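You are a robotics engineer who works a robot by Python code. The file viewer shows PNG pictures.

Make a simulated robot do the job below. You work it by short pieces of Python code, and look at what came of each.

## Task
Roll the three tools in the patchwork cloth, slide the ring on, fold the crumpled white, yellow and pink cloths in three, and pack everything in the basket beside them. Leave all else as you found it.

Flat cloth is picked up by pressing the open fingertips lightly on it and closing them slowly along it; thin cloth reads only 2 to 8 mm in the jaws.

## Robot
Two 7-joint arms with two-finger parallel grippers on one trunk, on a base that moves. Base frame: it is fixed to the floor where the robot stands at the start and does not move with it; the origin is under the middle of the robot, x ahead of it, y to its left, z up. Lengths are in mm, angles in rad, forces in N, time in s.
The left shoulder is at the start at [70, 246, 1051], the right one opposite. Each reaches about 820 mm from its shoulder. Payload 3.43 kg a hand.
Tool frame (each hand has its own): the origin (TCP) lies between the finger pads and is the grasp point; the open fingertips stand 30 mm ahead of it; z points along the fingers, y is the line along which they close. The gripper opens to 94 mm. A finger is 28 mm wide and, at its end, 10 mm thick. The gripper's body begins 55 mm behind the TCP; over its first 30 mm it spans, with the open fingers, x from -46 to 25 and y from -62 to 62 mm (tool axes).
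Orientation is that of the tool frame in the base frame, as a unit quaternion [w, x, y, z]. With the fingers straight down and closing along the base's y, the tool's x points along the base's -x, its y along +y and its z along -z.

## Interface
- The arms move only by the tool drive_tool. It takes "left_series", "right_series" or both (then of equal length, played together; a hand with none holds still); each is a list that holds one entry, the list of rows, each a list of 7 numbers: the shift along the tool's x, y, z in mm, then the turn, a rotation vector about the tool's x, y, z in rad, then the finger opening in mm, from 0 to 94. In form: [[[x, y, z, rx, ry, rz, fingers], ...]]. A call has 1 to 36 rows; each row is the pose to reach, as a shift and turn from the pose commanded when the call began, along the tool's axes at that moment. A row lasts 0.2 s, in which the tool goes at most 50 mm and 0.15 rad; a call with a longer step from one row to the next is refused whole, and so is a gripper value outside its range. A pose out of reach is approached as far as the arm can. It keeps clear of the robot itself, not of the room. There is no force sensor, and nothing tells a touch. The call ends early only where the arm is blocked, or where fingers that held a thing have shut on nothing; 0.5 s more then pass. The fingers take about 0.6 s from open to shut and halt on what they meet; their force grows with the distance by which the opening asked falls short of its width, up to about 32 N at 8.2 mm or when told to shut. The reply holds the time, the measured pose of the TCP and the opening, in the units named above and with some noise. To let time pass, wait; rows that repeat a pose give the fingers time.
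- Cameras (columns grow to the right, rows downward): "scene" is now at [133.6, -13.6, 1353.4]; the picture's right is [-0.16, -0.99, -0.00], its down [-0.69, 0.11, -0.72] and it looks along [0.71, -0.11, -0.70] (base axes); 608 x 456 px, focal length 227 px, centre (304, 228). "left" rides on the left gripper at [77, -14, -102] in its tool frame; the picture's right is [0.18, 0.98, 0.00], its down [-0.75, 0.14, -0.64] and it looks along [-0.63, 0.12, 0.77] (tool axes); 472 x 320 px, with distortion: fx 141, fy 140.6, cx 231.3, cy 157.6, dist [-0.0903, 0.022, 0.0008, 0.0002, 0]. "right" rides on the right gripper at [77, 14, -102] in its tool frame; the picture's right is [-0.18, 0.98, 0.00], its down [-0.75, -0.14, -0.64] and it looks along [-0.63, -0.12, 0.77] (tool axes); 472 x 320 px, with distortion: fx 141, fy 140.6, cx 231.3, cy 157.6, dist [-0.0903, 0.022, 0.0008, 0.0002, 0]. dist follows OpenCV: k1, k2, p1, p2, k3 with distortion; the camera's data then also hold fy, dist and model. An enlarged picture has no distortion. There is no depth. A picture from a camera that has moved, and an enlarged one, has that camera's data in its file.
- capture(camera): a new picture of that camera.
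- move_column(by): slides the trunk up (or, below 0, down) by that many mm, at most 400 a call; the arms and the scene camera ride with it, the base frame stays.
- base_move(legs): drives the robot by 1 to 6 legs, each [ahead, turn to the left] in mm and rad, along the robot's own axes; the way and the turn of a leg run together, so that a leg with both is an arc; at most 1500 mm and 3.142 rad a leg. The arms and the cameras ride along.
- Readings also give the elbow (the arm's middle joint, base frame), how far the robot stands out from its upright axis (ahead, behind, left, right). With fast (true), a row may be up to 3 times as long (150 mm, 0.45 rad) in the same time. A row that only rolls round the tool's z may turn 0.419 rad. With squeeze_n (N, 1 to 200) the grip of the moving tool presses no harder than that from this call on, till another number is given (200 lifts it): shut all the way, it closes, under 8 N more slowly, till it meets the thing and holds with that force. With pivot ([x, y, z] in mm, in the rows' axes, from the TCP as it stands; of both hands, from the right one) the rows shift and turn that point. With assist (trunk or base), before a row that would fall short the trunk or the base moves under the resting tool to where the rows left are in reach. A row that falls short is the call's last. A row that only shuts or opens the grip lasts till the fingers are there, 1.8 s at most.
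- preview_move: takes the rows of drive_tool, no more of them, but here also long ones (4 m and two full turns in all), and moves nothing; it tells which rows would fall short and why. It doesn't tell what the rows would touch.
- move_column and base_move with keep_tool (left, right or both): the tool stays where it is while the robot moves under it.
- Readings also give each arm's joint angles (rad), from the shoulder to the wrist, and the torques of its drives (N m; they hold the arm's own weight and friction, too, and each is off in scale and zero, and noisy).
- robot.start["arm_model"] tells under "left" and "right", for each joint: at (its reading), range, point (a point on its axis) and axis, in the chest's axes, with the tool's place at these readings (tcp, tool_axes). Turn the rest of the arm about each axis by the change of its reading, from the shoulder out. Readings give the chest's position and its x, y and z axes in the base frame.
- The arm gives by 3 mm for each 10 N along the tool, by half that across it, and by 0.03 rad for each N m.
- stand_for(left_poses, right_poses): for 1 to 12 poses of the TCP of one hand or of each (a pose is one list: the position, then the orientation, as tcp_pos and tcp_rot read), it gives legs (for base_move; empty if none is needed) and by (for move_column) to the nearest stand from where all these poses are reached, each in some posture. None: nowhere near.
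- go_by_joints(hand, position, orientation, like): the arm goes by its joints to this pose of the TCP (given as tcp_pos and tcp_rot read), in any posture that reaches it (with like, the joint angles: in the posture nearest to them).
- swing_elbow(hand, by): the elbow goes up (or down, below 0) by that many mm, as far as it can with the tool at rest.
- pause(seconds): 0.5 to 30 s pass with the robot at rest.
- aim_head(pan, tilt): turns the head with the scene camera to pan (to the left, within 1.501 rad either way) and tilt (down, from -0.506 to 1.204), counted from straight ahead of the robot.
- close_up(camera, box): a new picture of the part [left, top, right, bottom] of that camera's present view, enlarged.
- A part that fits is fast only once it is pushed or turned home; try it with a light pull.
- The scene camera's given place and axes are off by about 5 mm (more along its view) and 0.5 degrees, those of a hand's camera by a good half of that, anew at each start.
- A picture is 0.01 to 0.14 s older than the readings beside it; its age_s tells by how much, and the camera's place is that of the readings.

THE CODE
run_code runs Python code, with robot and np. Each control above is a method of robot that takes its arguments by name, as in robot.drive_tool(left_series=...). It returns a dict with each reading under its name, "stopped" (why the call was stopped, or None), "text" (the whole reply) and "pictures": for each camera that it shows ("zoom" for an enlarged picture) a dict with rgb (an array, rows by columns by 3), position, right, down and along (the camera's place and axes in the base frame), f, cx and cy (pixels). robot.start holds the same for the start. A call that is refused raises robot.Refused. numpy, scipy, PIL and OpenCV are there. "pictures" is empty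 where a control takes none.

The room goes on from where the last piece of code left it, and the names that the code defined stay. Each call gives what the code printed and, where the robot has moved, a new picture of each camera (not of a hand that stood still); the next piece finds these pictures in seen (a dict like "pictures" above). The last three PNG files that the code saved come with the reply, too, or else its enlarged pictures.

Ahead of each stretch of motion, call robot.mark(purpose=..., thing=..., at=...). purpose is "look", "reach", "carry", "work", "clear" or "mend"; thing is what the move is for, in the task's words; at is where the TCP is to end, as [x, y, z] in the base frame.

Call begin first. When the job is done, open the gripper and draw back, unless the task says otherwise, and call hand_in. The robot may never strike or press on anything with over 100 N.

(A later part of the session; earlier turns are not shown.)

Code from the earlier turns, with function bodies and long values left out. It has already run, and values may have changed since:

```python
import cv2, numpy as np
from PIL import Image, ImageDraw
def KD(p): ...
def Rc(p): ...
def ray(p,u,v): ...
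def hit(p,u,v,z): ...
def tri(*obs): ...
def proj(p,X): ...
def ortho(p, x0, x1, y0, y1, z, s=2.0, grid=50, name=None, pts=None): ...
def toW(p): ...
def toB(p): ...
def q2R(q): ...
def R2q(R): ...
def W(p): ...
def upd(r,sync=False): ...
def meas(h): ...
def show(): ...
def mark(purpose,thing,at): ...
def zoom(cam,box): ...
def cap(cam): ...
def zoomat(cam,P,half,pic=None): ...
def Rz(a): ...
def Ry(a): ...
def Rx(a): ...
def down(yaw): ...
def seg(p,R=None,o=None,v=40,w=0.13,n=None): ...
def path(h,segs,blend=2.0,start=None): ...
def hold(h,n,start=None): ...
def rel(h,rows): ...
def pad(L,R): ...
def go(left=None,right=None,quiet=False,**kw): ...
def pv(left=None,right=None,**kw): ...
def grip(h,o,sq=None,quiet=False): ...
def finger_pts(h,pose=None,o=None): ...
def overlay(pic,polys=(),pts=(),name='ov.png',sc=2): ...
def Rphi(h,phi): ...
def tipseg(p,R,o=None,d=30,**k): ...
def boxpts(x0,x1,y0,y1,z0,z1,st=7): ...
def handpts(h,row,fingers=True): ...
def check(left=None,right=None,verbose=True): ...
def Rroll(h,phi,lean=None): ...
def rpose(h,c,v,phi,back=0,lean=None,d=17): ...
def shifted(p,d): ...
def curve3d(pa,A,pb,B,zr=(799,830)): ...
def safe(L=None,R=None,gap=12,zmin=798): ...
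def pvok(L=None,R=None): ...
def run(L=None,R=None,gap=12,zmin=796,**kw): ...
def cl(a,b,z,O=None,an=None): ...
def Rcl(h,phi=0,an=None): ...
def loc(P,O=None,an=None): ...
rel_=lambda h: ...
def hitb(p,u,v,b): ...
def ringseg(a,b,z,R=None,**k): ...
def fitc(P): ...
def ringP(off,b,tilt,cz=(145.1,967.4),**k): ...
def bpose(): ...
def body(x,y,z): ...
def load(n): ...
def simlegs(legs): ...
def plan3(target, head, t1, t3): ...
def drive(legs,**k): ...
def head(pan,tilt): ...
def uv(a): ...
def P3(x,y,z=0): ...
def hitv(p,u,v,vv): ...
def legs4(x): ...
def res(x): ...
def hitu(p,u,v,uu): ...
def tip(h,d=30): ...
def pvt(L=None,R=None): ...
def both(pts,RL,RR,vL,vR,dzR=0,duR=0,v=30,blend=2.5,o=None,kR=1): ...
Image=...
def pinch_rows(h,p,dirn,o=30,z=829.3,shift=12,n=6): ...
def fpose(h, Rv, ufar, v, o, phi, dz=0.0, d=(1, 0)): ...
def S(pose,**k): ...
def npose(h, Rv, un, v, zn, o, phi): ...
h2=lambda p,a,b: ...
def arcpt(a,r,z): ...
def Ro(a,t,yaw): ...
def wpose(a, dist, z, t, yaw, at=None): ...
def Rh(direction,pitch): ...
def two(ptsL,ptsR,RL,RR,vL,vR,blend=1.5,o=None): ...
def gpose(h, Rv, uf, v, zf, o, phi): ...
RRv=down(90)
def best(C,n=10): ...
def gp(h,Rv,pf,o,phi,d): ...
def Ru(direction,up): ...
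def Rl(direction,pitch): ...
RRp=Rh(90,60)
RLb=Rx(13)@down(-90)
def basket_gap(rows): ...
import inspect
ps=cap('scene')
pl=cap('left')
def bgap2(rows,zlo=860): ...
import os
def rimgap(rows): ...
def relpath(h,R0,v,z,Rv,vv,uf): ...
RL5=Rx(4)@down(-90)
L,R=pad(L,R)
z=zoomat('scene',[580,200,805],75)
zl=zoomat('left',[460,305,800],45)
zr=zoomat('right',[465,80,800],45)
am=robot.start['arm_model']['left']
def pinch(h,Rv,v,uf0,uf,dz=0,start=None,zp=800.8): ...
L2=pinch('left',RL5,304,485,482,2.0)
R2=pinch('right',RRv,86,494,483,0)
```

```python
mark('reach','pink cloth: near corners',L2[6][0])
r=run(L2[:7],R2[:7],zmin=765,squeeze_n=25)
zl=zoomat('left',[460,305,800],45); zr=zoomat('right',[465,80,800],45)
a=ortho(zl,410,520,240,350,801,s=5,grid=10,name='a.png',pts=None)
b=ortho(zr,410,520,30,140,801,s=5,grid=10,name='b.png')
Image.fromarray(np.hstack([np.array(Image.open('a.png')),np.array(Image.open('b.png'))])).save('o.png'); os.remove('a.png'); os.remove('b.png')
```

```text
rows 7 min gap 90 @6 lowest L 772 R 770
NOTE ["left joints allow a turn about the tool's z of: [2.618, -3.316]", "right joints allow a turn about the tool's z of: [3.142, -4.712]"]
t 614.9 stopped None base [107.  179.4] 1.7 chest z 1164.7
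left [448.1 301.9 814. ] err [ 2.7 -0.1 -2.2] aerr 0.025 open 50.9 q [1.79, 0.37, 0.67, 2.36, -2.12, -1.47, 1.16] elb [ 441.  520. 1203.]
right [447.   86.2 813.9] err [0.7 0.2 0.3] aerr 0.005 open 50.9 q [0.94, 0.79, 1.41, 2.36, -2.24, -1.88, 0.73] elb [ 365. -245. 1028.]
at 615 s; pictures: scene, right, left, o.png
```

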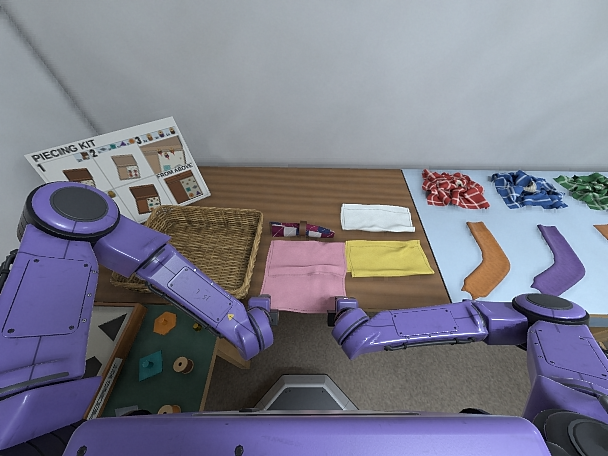

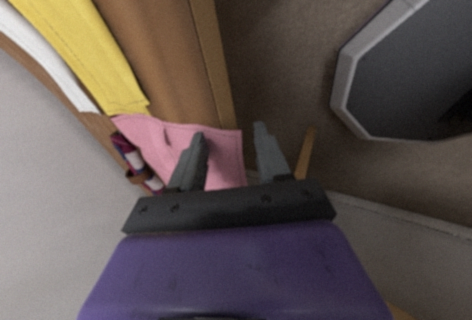

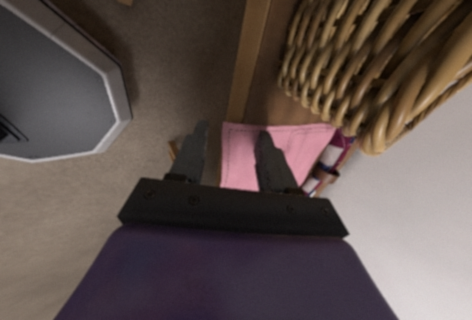

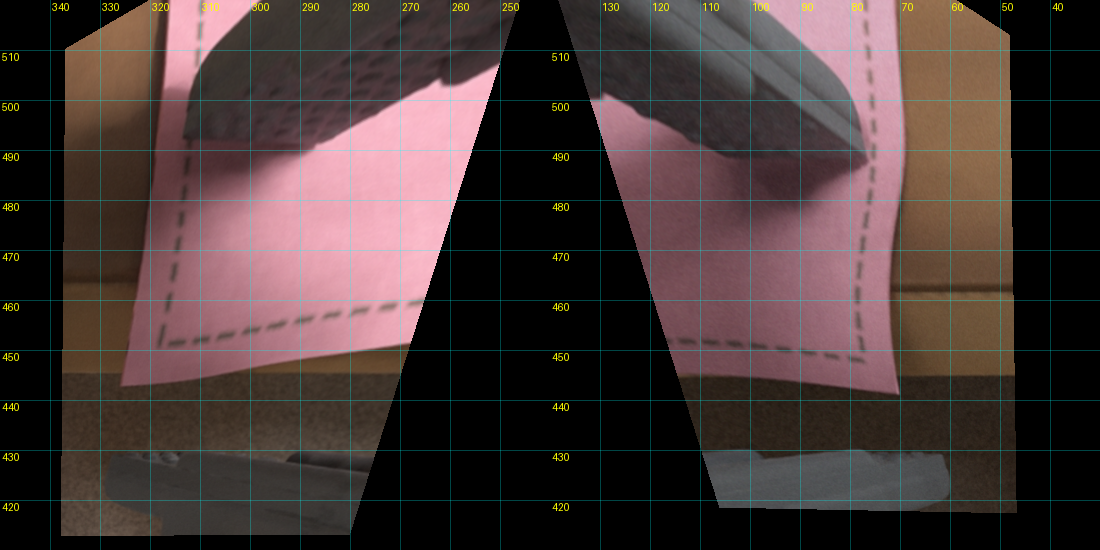

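```python
def pinch2(h,Rv,v,uf,dz=0):
    return path(h,[S(gpose(h,Rv,uf,v,802.5+dz,31,30),n=3),S(gpose(h,Rv,uf+1,v,803+dz,27,2),n=5),S(gpose(h,Rv,uf-3,v,805+dz,0,-2),n=5)],blend=0.01)
L3=pinch2('left',RL5,304,477,2.5); R3=pinch2('right',RRv,86,480,0)
print(rimgap(L3))
mark('reach','pink cloth: near corners',L3[-1][0])
r=run(L3,R3,zmin=765,squeeze_n=25)
z1=zoom('left',[170,80,310,200]); z2=zoom('right',[160,80,300,200])
Image.fromarray(np.hstack([z1['rgb'],z2['rgb']])).resize((1500,int(1500*z1['rgb'].shape[0]/(2*z1['rgb'].shape[1]))),Image.LANCZOS).save('h.png')
z=zoomat('scene',[580,200,805],75)
_=ortho(z,400,760,20,380,803,s=2.5,grid=20,name='o.png')
```

```text
[18. 18. 18. 18. 18. 18. 18. 16. 16. 16. 16. 16. 15.]
rows 13 min gap 90 @1 lowest L 776 R 774
NOTE ["left joints allow a turn about the tool's z of: [3.316, -3.84]", "right joints allow a turn about the tool's z of: [2.618, -3.316]"]
t 618.0 stopped None base [107.  179.4] 1.7 chest z 1164.5
left [476.8 302.2 833.7] err [ 1.8  0.3 -3.7] aerr 0.015 open 2.2 q [1.89, 0.48, 0.81, 2.08, -1.27, -1.15, 0.19] elb [ 424.  548. 1229.]
right [478.6  86.4 834.3] err [0.5 0.4 0. ] aerr 0.004 open 6.1 q [1.09, 0.74, 1.62, 2.09, -1.4, -1.83, 0.38] elb [ 394. -235. 1058.]
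at 618 s; pictures: scene, right, left, h.png, o.png
```

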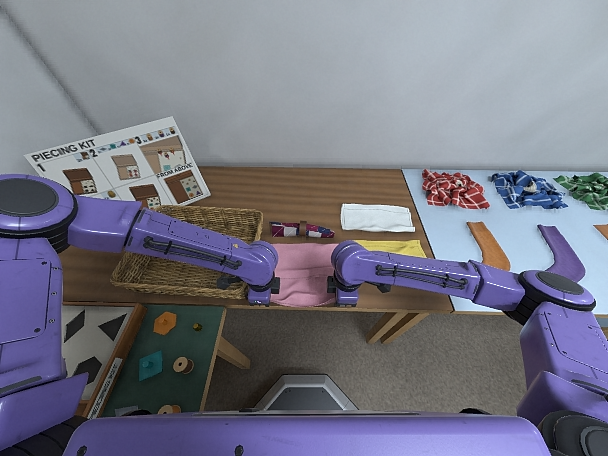

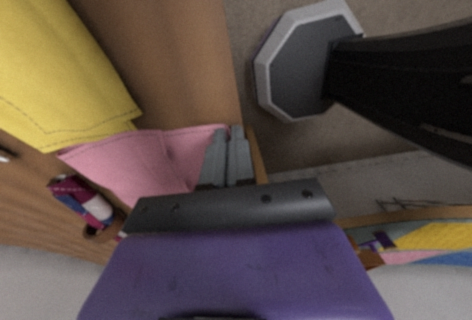

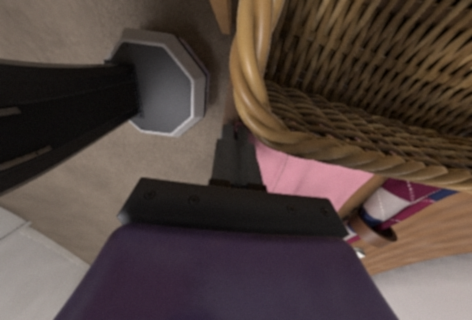

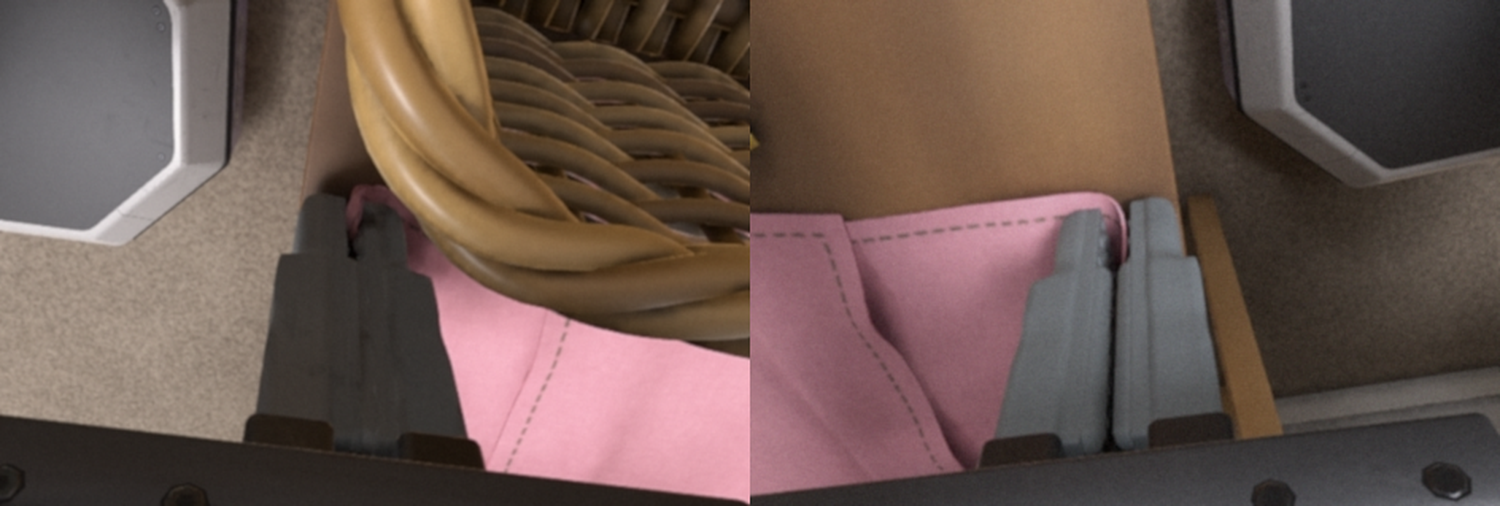

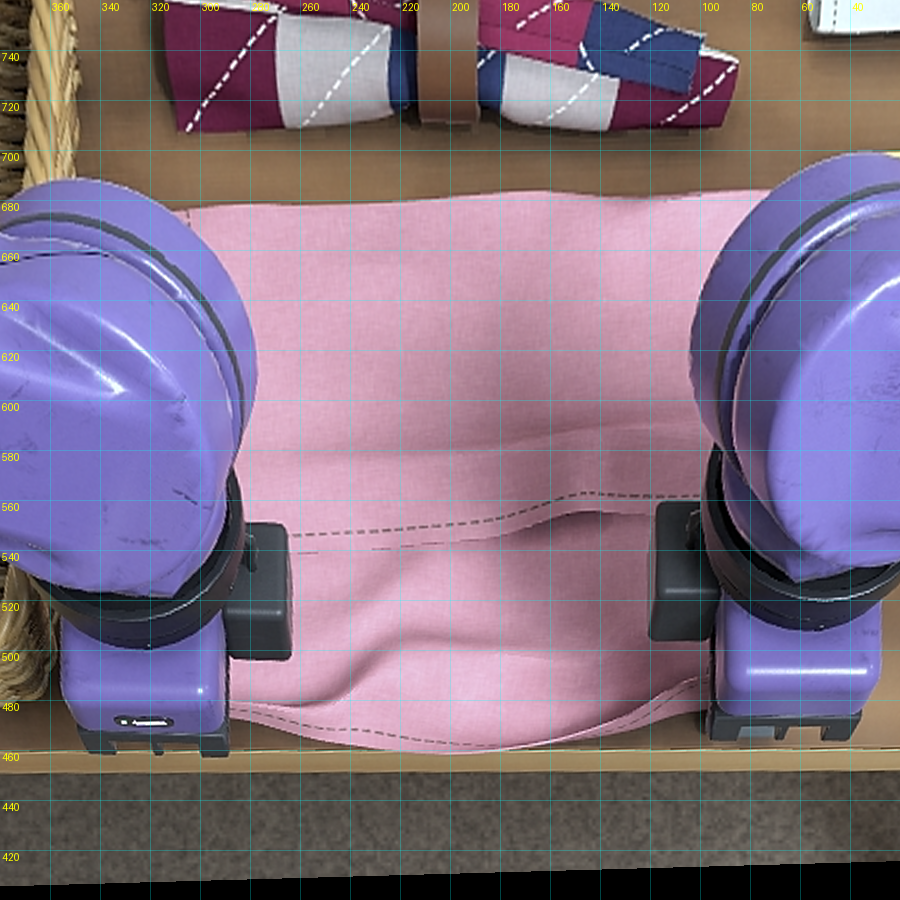

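```python
pr=cap('right'); z2=zoom('right',[190,100,270,170]); Image.fromarray(z2['rgb']).resize((z2['rgb'].shape[1]*2,z2['rgb'].shape[0]*2),Image.LANCZOS).save('h.png')
rr=robot.capture(camera='right'); print({k:v for k,v in rr.items() if 'open' in k or 'finger' in k})
print(tip('left'),tip('right'))
RL9=Rx(9)@down(-90)
PLs=[(481,815,-2,8),(515,845,-8,20),(547,875,-14,20),(582,850,-20,20),(618,821,-25,16)]
PRs=[(483,812,-2),(517,843,-8),(550,873,-14),(585,848,-20),(622,818,-25)]
L,R=two(PLs,PRs,RL9,RRv,302,84,blend=1.2)
print(len(L),rimgap(L)); print(pvt(L,R))
```

```text
{}
[474.  304.  807.5] [477.   86.  804.3]
13 [19. 24. 24. 23. 23. 22. 22. 21. 20. 20. 18. 18. 18.]
every row is in reach
at 618 s; pictures: scene, h.png
```

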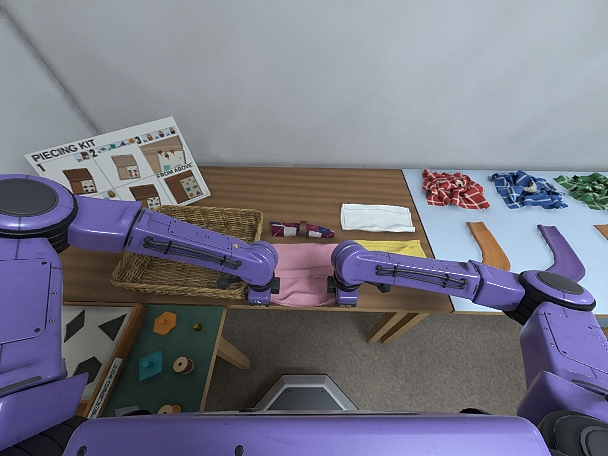

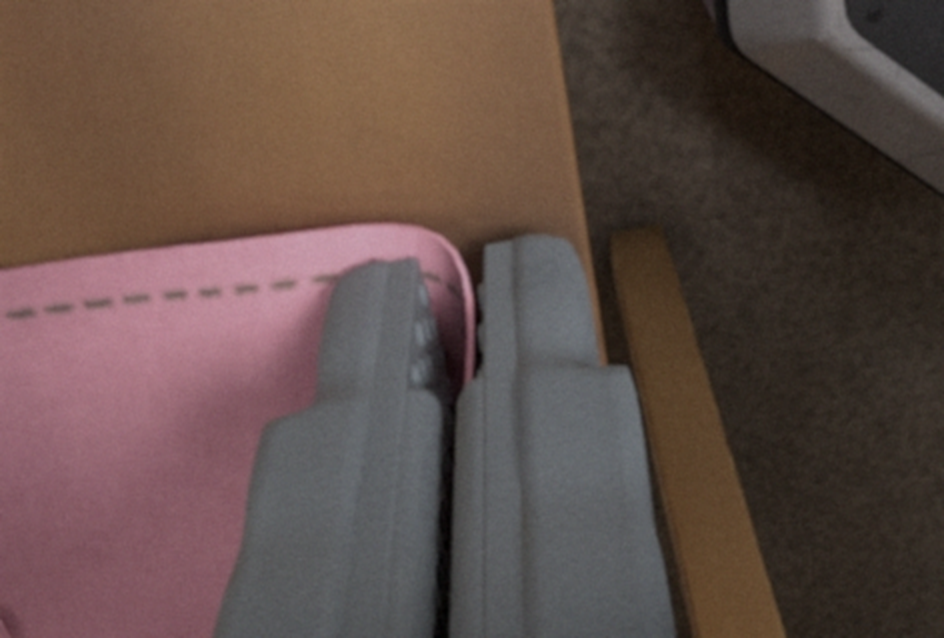

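```python
mark('work','pink cloth: second fold',L[-1][0])
k=int(np.argmax([(r_[0]+30*r_[1][:,2])[2] for r_ in L]))+1
print(k,[ (r_[0]+30*r_[1][:,2]).round().tolist() for r_ in L])
r=run(L[:k],R[:k],squeeze_n=25)
Lrest,Rrest=L[k:],R[k:]
z1=zoom('left',[150,70,350,230]); z2=zoom('right',[120,70,320,230])
Image.fromarray(np.hstack([z1['rgb'],z2['rgb']])).resize((1500,int(1500*z1['rgb'].shape[0]/(2*z1['rgb'].shape[1]))),Image.LANCZOS).save('h.png')
z=zoomat('scene',[580,200,805],75)
_=ortho(z,400,760,20,380,803,s=2.5,grid=20,name='o.png')
```

```text
7 [[476.0, 303.0, 810.0], [482.0, 302.0, 816.0], [495.0, 302.0, 827.0], [508.0, 302.0, 839.0], [522.0, 302.0, 851.0], [535.0, 302.0, 864.0], [549.0, 302.0, 871.0], [563.0, 302.0, 863.0], [578.0, 302.0, 853.0], [590.0, 302.0, 843.0], [602.0, 302.0, 834.0], [613.0, 302.0, 825.0], [618.0, 302.0, 821.0]]
rows 7 min gap 70 @4 lowest L 808 R 806
NOTE ["left joints allow a turn about the tool's z of: [3.665, -3.665]", "right joints allow a turn about the tool's z of: [4.014, -3.665]"]
t 620.0 stopped None base [107.  179.4] 1.7 chest z 1165.5
left [557.7 297.  896.3] err [ 1.2 -0.3 -3.6] aerr 0.017 open 2.2 q [1.91, 0.36, 0.92, 1.65, -0.67, -1.53, -0.13] elb [ 436.  512. 1241.]
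right [560.3  84.4 898.3] err [0.8 0.4 0. ] aerr 0.005 open 6.1 q [1.29, 0.61, 1.68, 1.7, -0.9, -2.04, 0.22] elb [ 431. -201. 1098.]
at 620 s; pictures: scene, right, left, h.png, o.png
```

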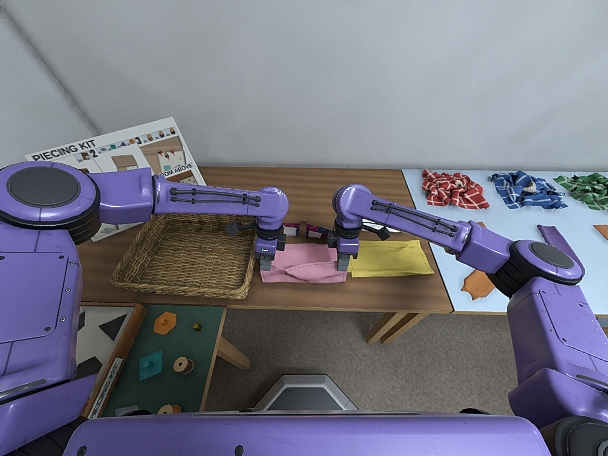

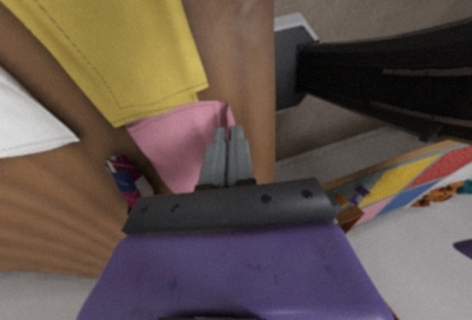

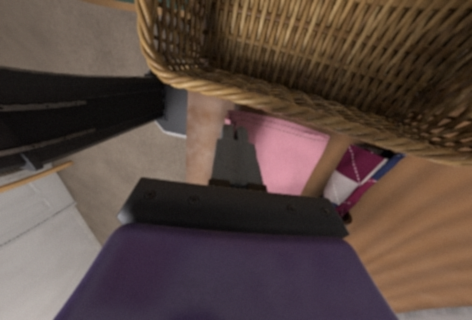

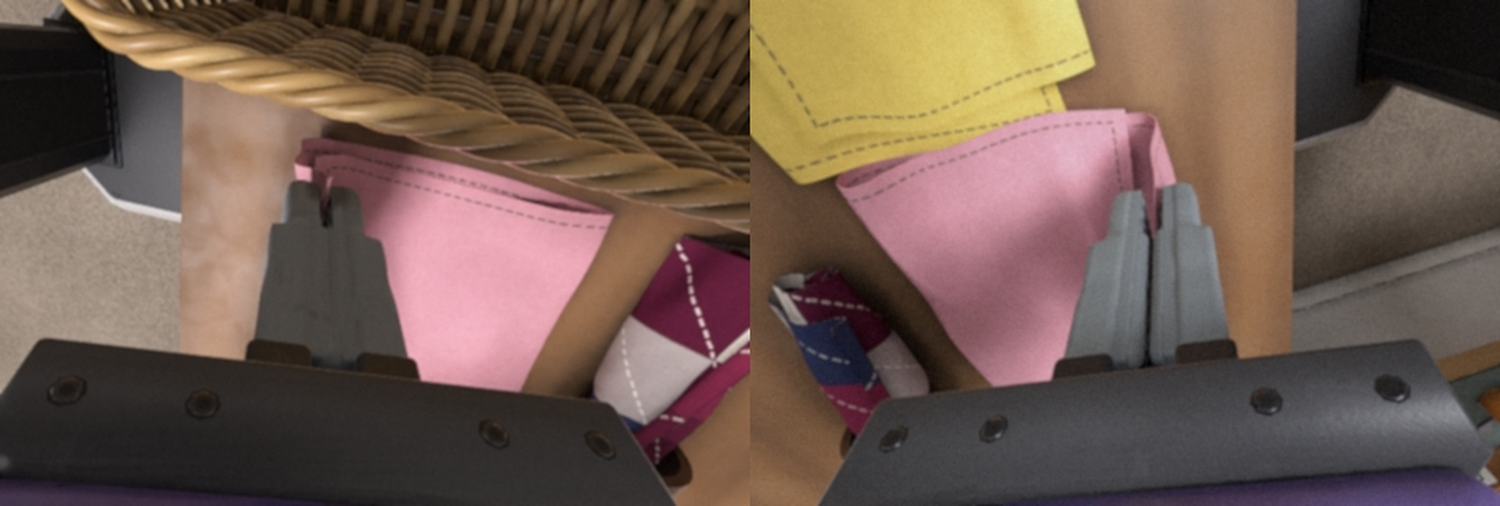

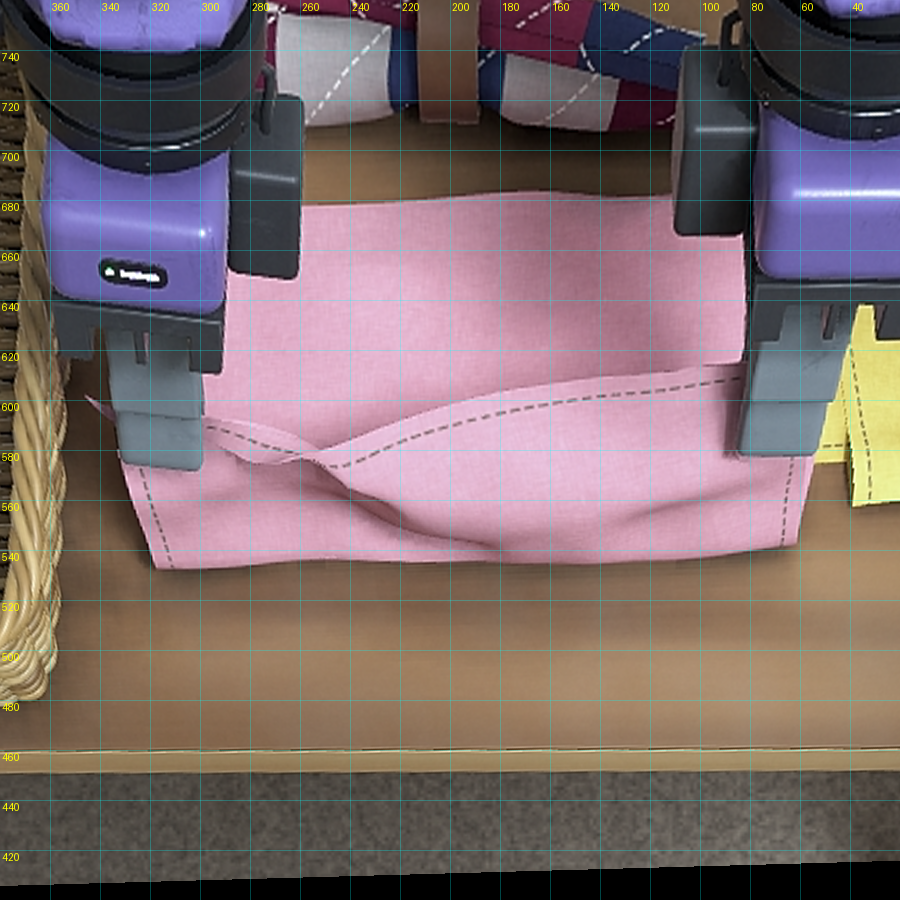

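```python
PLs=[(585,856,-20,18),(624,822,-25,16)]
PRs=[(589,854,-20),(630,819,-25)]
L,R=two(PLs,PRs,RL9,RRv,303,82,blend=1.2)
print(len(L),rimgap(L))
mark('work','pink cloth: second fold',L[-1][0])
r=run(L,R,squeeze_n=25)
z1=zoom('left',[150,70,350,230]); z2=zoom('right',[120,70,320,230])
Image.fromarray(np.hstack([z1['rgb'],z2['rgb']])).resize((1500,int(1500*z1['rgb'].shape[0]/(2*z1['rgb'].shape[1]))),Image.LANCZOS).save('h.png')
z=zoomat('scene',[600,200,805],65)
_=ortho(z,460,760,20,380,803,s=2.5,grid=20,name='o.png')
```

```text
7 [21. 20. 19. 19. 17. 17. 16.]
rows 7 min gap 71 @0 lowest L 816 R 815
NOTE ["left joints allow a turn about the tool's z of: [3.142, -3.84]", "right joints allow a turn about the tool's z of: [3.84, -3.316]"]
t 622.2 stopped None base [107.  179.4] 1.7 chest z 1164.7
left [637.1 298.4 846.9] err [ 0.6  0.1 -2. ] aerr 0.017 open 2.2 q [1.6, 0.1, 0.94, 0.92, -0.4, -1.86, -0.38] elb [ 458.  439. 1156.]
right [643.4  81.9 846. ] err [ 0.7 -0.1 -0.2] aerr 0.003 open 6.1 q [1.25, 0.28, 1.68, 0.96, -0.79, -2.18, -0.1] elb [ 455. -111. 1078.]
at 622 s; pictures: scene, right, left, h.png, o.png
```

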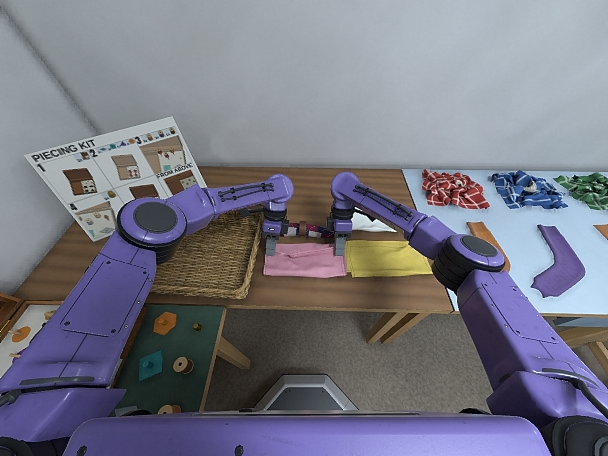

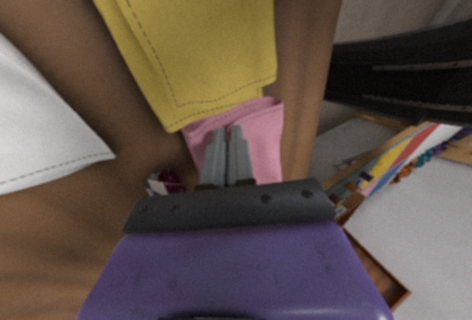

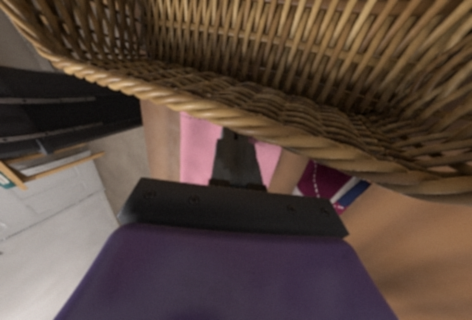

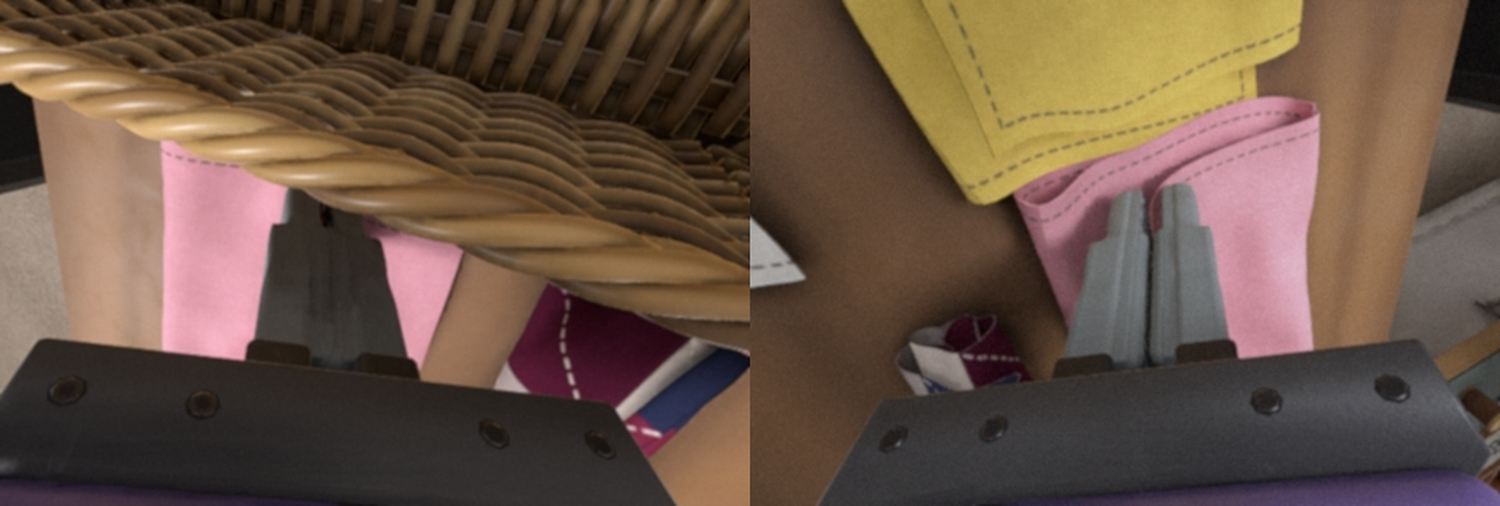

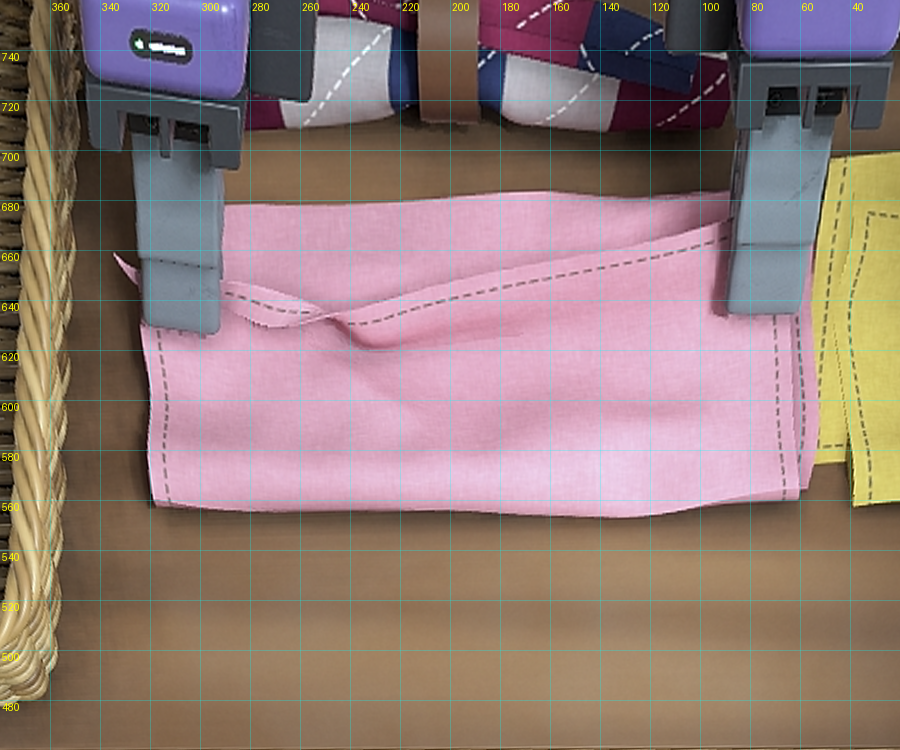

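```python
z=zoom('scene',[20,110,220,260]); Image.fromarray(z['rgb']).resize((1400,1050),Image.LANCZOS).save('a.png')
z=zoom('scene',[125,125,215,205]); Image.fromarray(z['rgb']).resize((z['rgb'].shape[1]*2,z['rgb'].shape[0]*2),Image.LANCZOS).save('b.png')
```

```text
at 622 s; pictures: a.png, b.png
```

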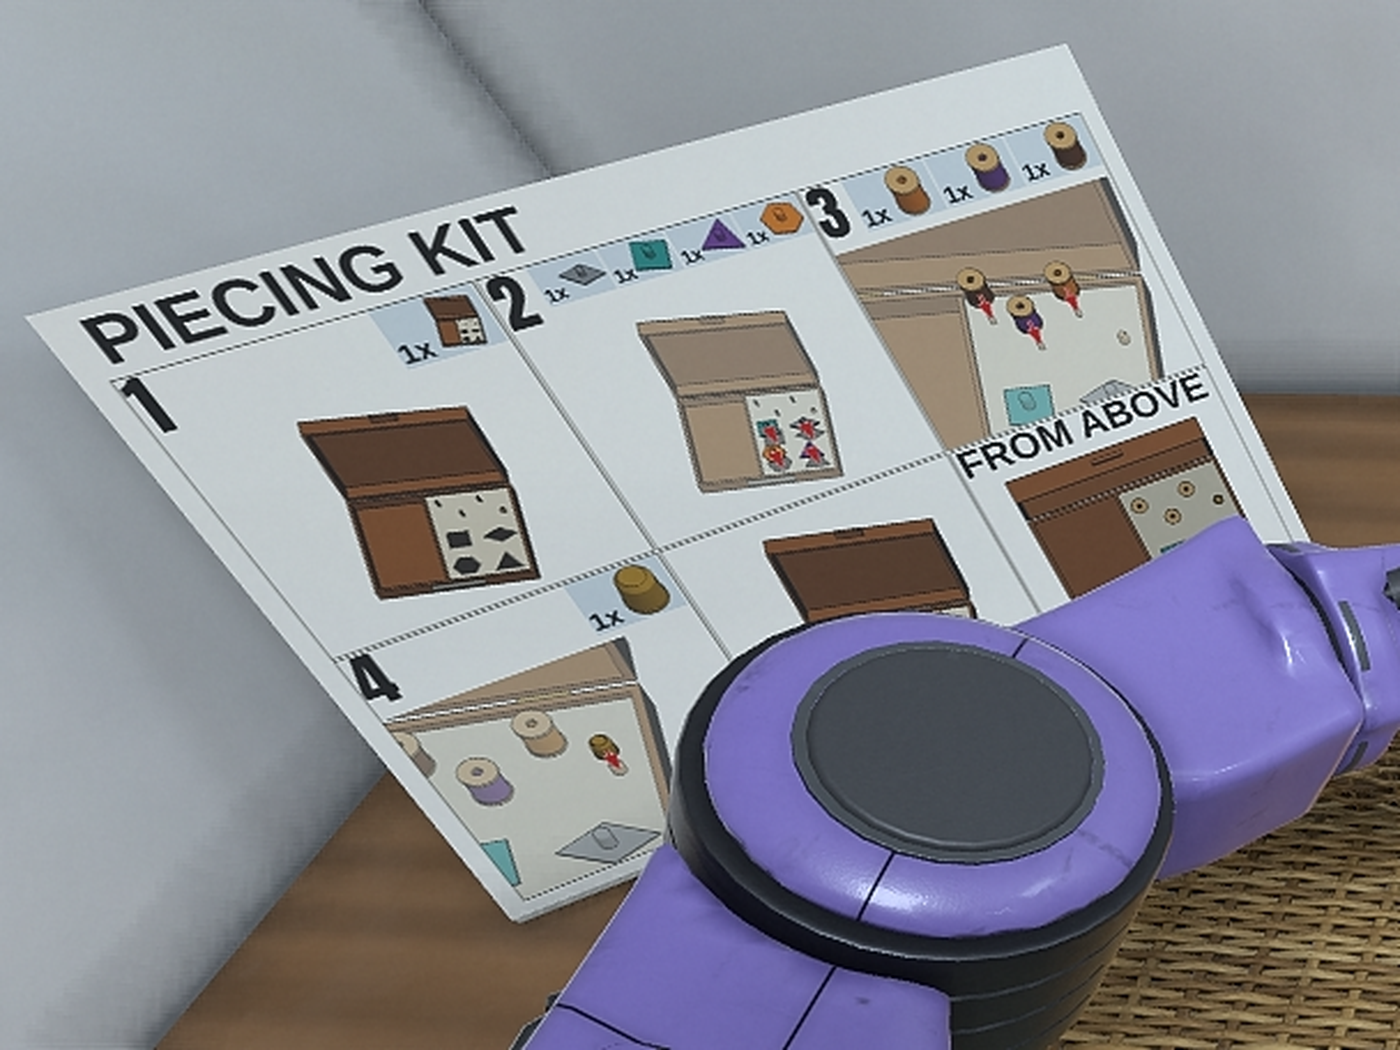

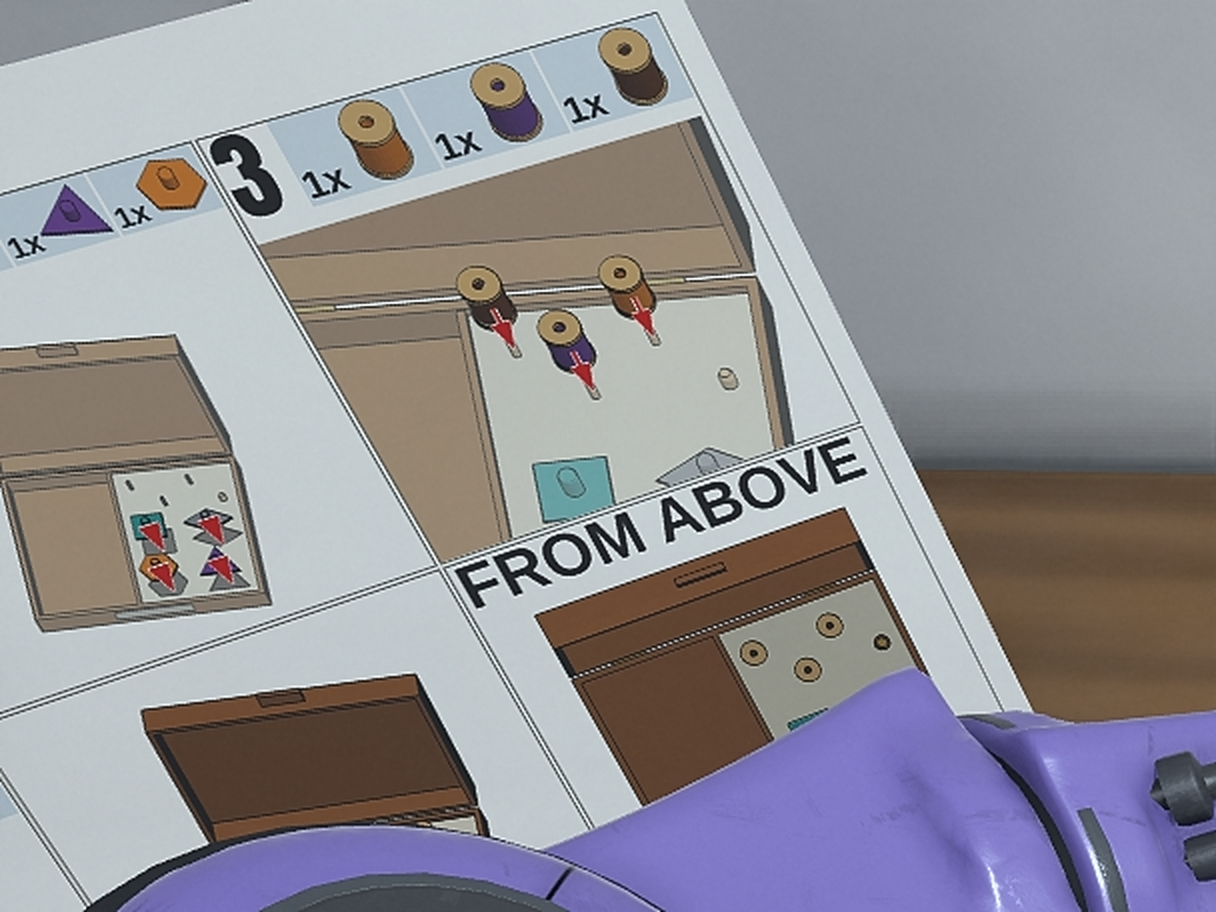

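```python
Rring=down(-92)
L=path('left',[tipseg([630,302,821],Ry(23)@RL9,14,n=2),tipseg([662,296,821],Ry(10)@RL9,14,n=3),tipseg([668,290,868],Ry(4)@RL9,20,n=2),tipseg([705,235,892],Rring,60,n=2.5),tipseg([729,200,888],Rring,74,n=2)],blend=1.2)
R=path('right',[tipseg([636,82,819],Ry(23)@RRv,14,n=2),tipseg([667,83,819],Ry(10)@RRv,14,n=3),tipseg([668,76,866],Ry(4)@RRv,20,n=2),tipseg([610,45,895],RRv,36,n=2.5),tipseg([570,40,895],RRv,44,n=2)],blend=1.2)
L,R=pad(L,R); print(len(L),rimgap(L))
mark('clear','pink cloth',L[-1][0])
r=run(L,R)
z=zoomat('scene',[600,200,805],65)
_=ortho(z,460,760,20,380,803,s=2.5,grid=20,name='o.png')
```

```text
13 [ 17.  17.  18.  20.  22.  23.  26.  34.  53.  75.  93. 109. 116.]
rows 13 min gap 66 @5 lowest L 813 R 813
NOTE ["left joints allow a turn about the tool's z of: [2.618, -3.84]", "right joints allow a turn about the tool's z of: [2.967, -3.491]"]
t 625.3 stopped None base [107.  179.4] 1.7 chest z 1166.1
left [728.5 199.1 917.9] err [-0.5 -0.9 -0.1] aerr 0.013 open 74.2 q [1.67, -0.08, 1.05, 0.72, -0.64, -1.55, -0.47] elb [ 456.  385. 1181.]
right [570.6  39.7 925.1] err [ 0.6 -0.3  0.1] aerr 0.006 open 42.1 q [1.31, 0.82, 1.72, 1.93, -1.13, -1.94, 0.18] elb [ 401. -250. 1113.]
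at 625 s; pictures: scene, right, left, o.png
```

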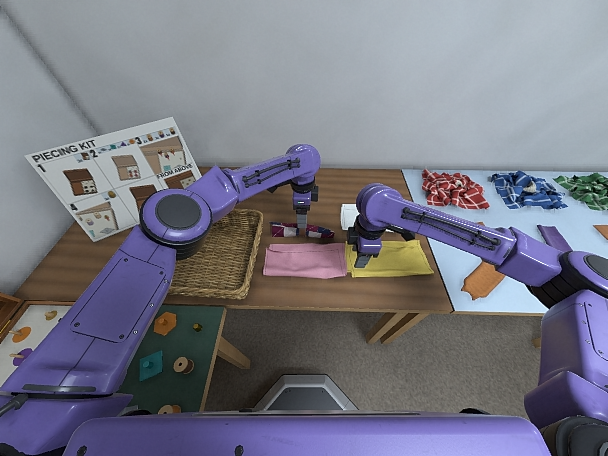

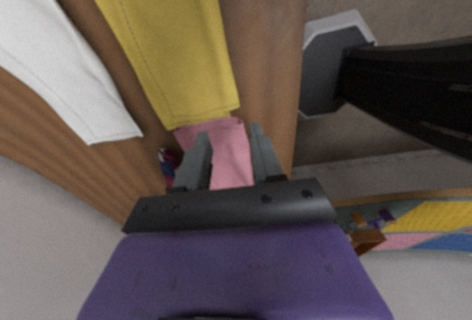

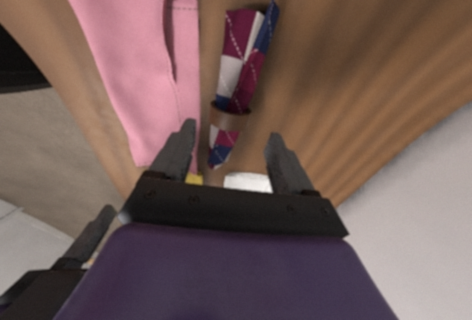

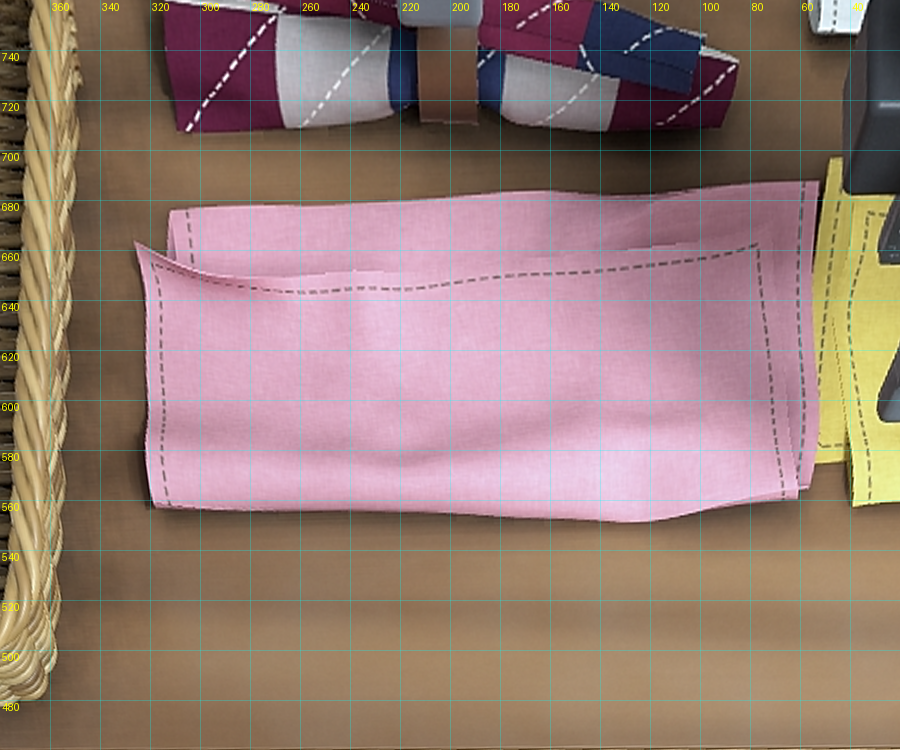

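```python
import glob
_=ortho(ps,420,820,300,740,887,s=2,grid=20,name='a.png')
_=ortho(ps,420,820,300,740,806,s=2,grid=20,name='b.png')
print(ps['position'],ps.keys())
```

```text
[ 232.6  181.3 1456.6] dict_keys(['position', 'right', 'down', 'along', 'f', 'cx', 'cy', 'age_s', 'rgb'])
at 625 s; pictures: a.png, b.png
```

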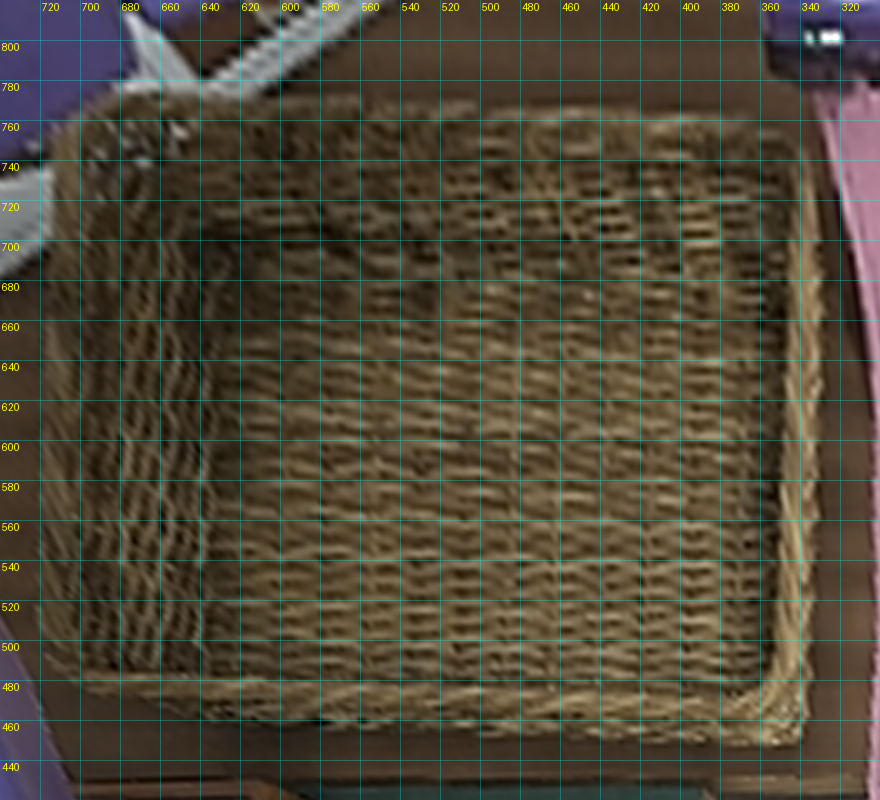

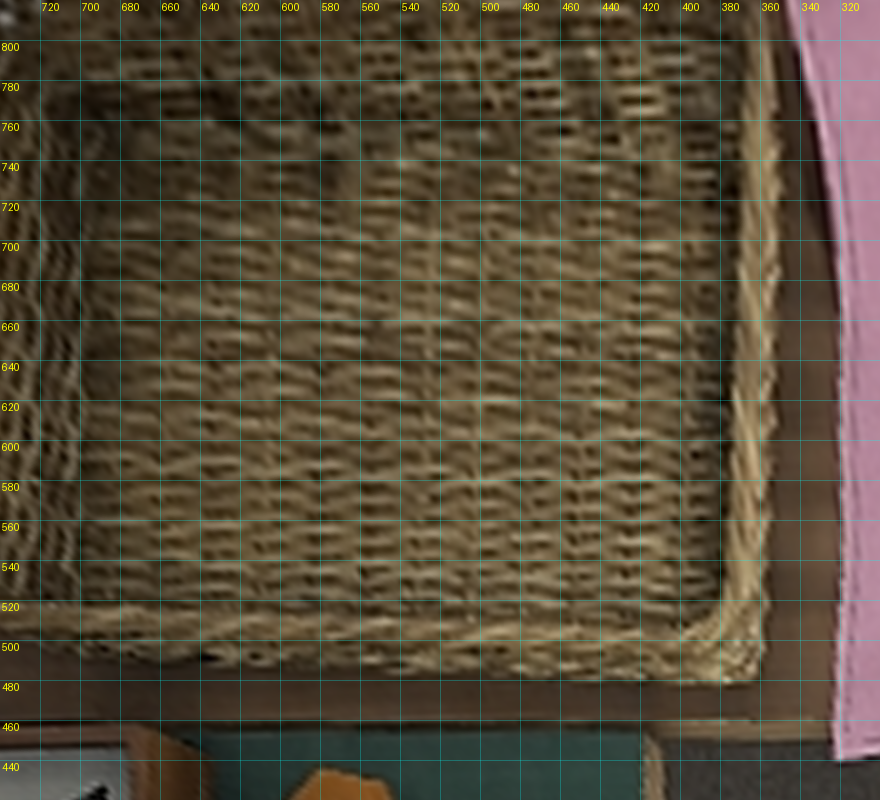

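```python
fs=sorted(glob.glob('pics/*left*.json'),key=lambda s:int(s.split('/')[1].split('_')[0]))[-10:]
PP=[]
for f in fs:
    p=load(f[5:-5]); PP.append(p); print(f,np.round(p['position']),np.round(p['along'],2),p['rgb'].shape)
zl=zoom('left',[170,0,330,190])
im=Image.fromarray(zl['rgb']); d=ImageDraw.Draw(im)
th=np.linspace(0,2*np.pi,60)
for vv in (187.5,211.5):
    C=np.c_[729+28.35*np.cos(th),np.full(60,vv),828.35+28.35*np.sin(th)]
    for q in proj(zl,C): d.ellipse([q[0]-1,q[1]-1,q[0]+1,q[1]+1],fill=(0,255,0))
im.resize((im.width*2,im.height*2),Image.LANCZOS).save('a.png')
```

```text
pics/1200_left.json [378. 373. 929.] [ 0.5 -0.6 -0.6] (320, 472, 3)
pics/1201_left.json [378. 373. 929.] [ 0.5 -0.6 -0.6] (320, 472, 3)
pics/1206_left.json [378. 373. 929.] [ 0.5 -0.6 -0.6] (320, 472, 3)
pics/1209_left.json [381. 373. 898.] [ 0.5 -0.6 -0.6] (320, 472, 3)
pics/1213_left.json [381. 373. 898.] [ 0.5 -0.6 -0.6] (320, 472, 3)
pics/1220_left.json [465. 373. 941.] [ 0.1 -0.6 -0.8] (320, 472, 3)
pics/1225_left.json [465. 373. 941.] [ 0.1 -0.6 -0.8] (320, 472, 3)
pics/1232_left.json [ 569.  358. 1010.] [-0.1 -0.5 -0.9] (320, 472, 3)
pics/1239_left.json [670. 359. 956.] [-0.2 -0.5 -0.8] (320, 472, 3)
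pics/1246_left.json [ 716.  277. 1020.] [ 0.1 -0.6 -0.8] (320, 472, 3)
at 625 s; pictures: a.png
```

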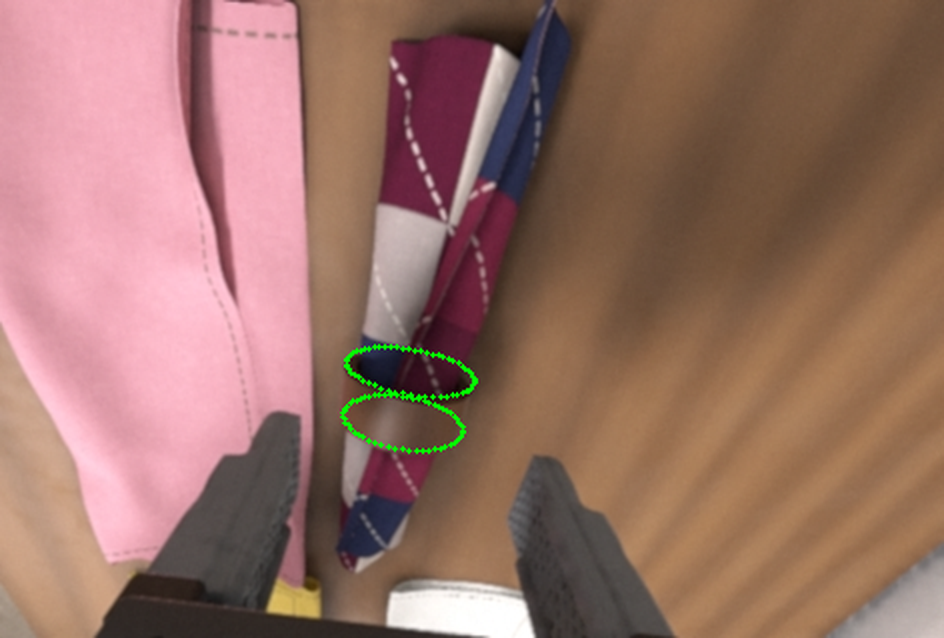

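```python
def ncc(a,b):
    m=(a.sum(2)>0)&(b.sum(2)>0)
    if m.mean()<0.8: return np.nan
    a=a.astype(float).mean(2); b=b.astype(float).mean(2)
    a=cv2.GaussianBlur(a,(0,0),1.5)-cv2.GaussianBlur(a,(0,0),8); b=cv2.GaussianBlur(b,(0,0),1.5)-cv2.GaussianBlur(b,(0,0),8)
    a=a[m];b=b[m]; return float((a*b).sum()/np.sqrt((a*a).sum()*(b*b).sum()))
A=PP[7];B=PP[8]
print(np.round(pl['position']))
for nm,(p1,p2) in {'1232-1239':(A,B),'1232-pl':(A,pl),'1239-pl':(B,pl),'1232-1225':(A,PP[6])}.items():
    sc=[(z_,ncc(ortho(p1,560,680,372,402,z_,s=2,grid=0),ortho(p2,560,680,372,402,z_,s=2,grid=0))) for z_ in np.arange(790,830,1.)]
    sc=[s_ for s_ in sc if np.isfinite(s_[1])]
    print(nm,sorted([(round(s_[1],2),s_[0]) for s_ in sc])[::-1][:5])
ims=[ortho(p_,460,780,330,440,808,s=2.5,grid=0) for p_ in (PP[6],A,B,pl)]
Image.fromarray(np.hstack(ims)).save('a.png')
```

```text
[ 687.  361. 1062.]
1232-1239 [(0.65, np.float64(810.0)), (0.62, np.float64(811.0)), (0.61, np.float64(809.0)), (0.57, np.float64(791.0)), (0.56, np.float64(792.0))]
1232-pl [(0.52, np.float64(816.0)), (0.51, np.float64(817.0)), (0.46, np.float64(818.0)), (0.46, np.float64(815.0)), (0.4, np.float64(819.0))]
1239-pl [(0.16, np.float64(791.0)), (0.16, np.float64(790.0)), (0.15, np.float64(793.0)), (0.15, np.float64(792.0)), (0.14, np.float64(794.0))]
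1232-1225 [(0.64, np.float64(811.0)), (0.64, np.float64(799.0)), (0.6, np.float64(810.0)), (0.6, np.float64(798.0)), (0.56, np.float64(800.0))]
at 625 s; pictures: a.png
```

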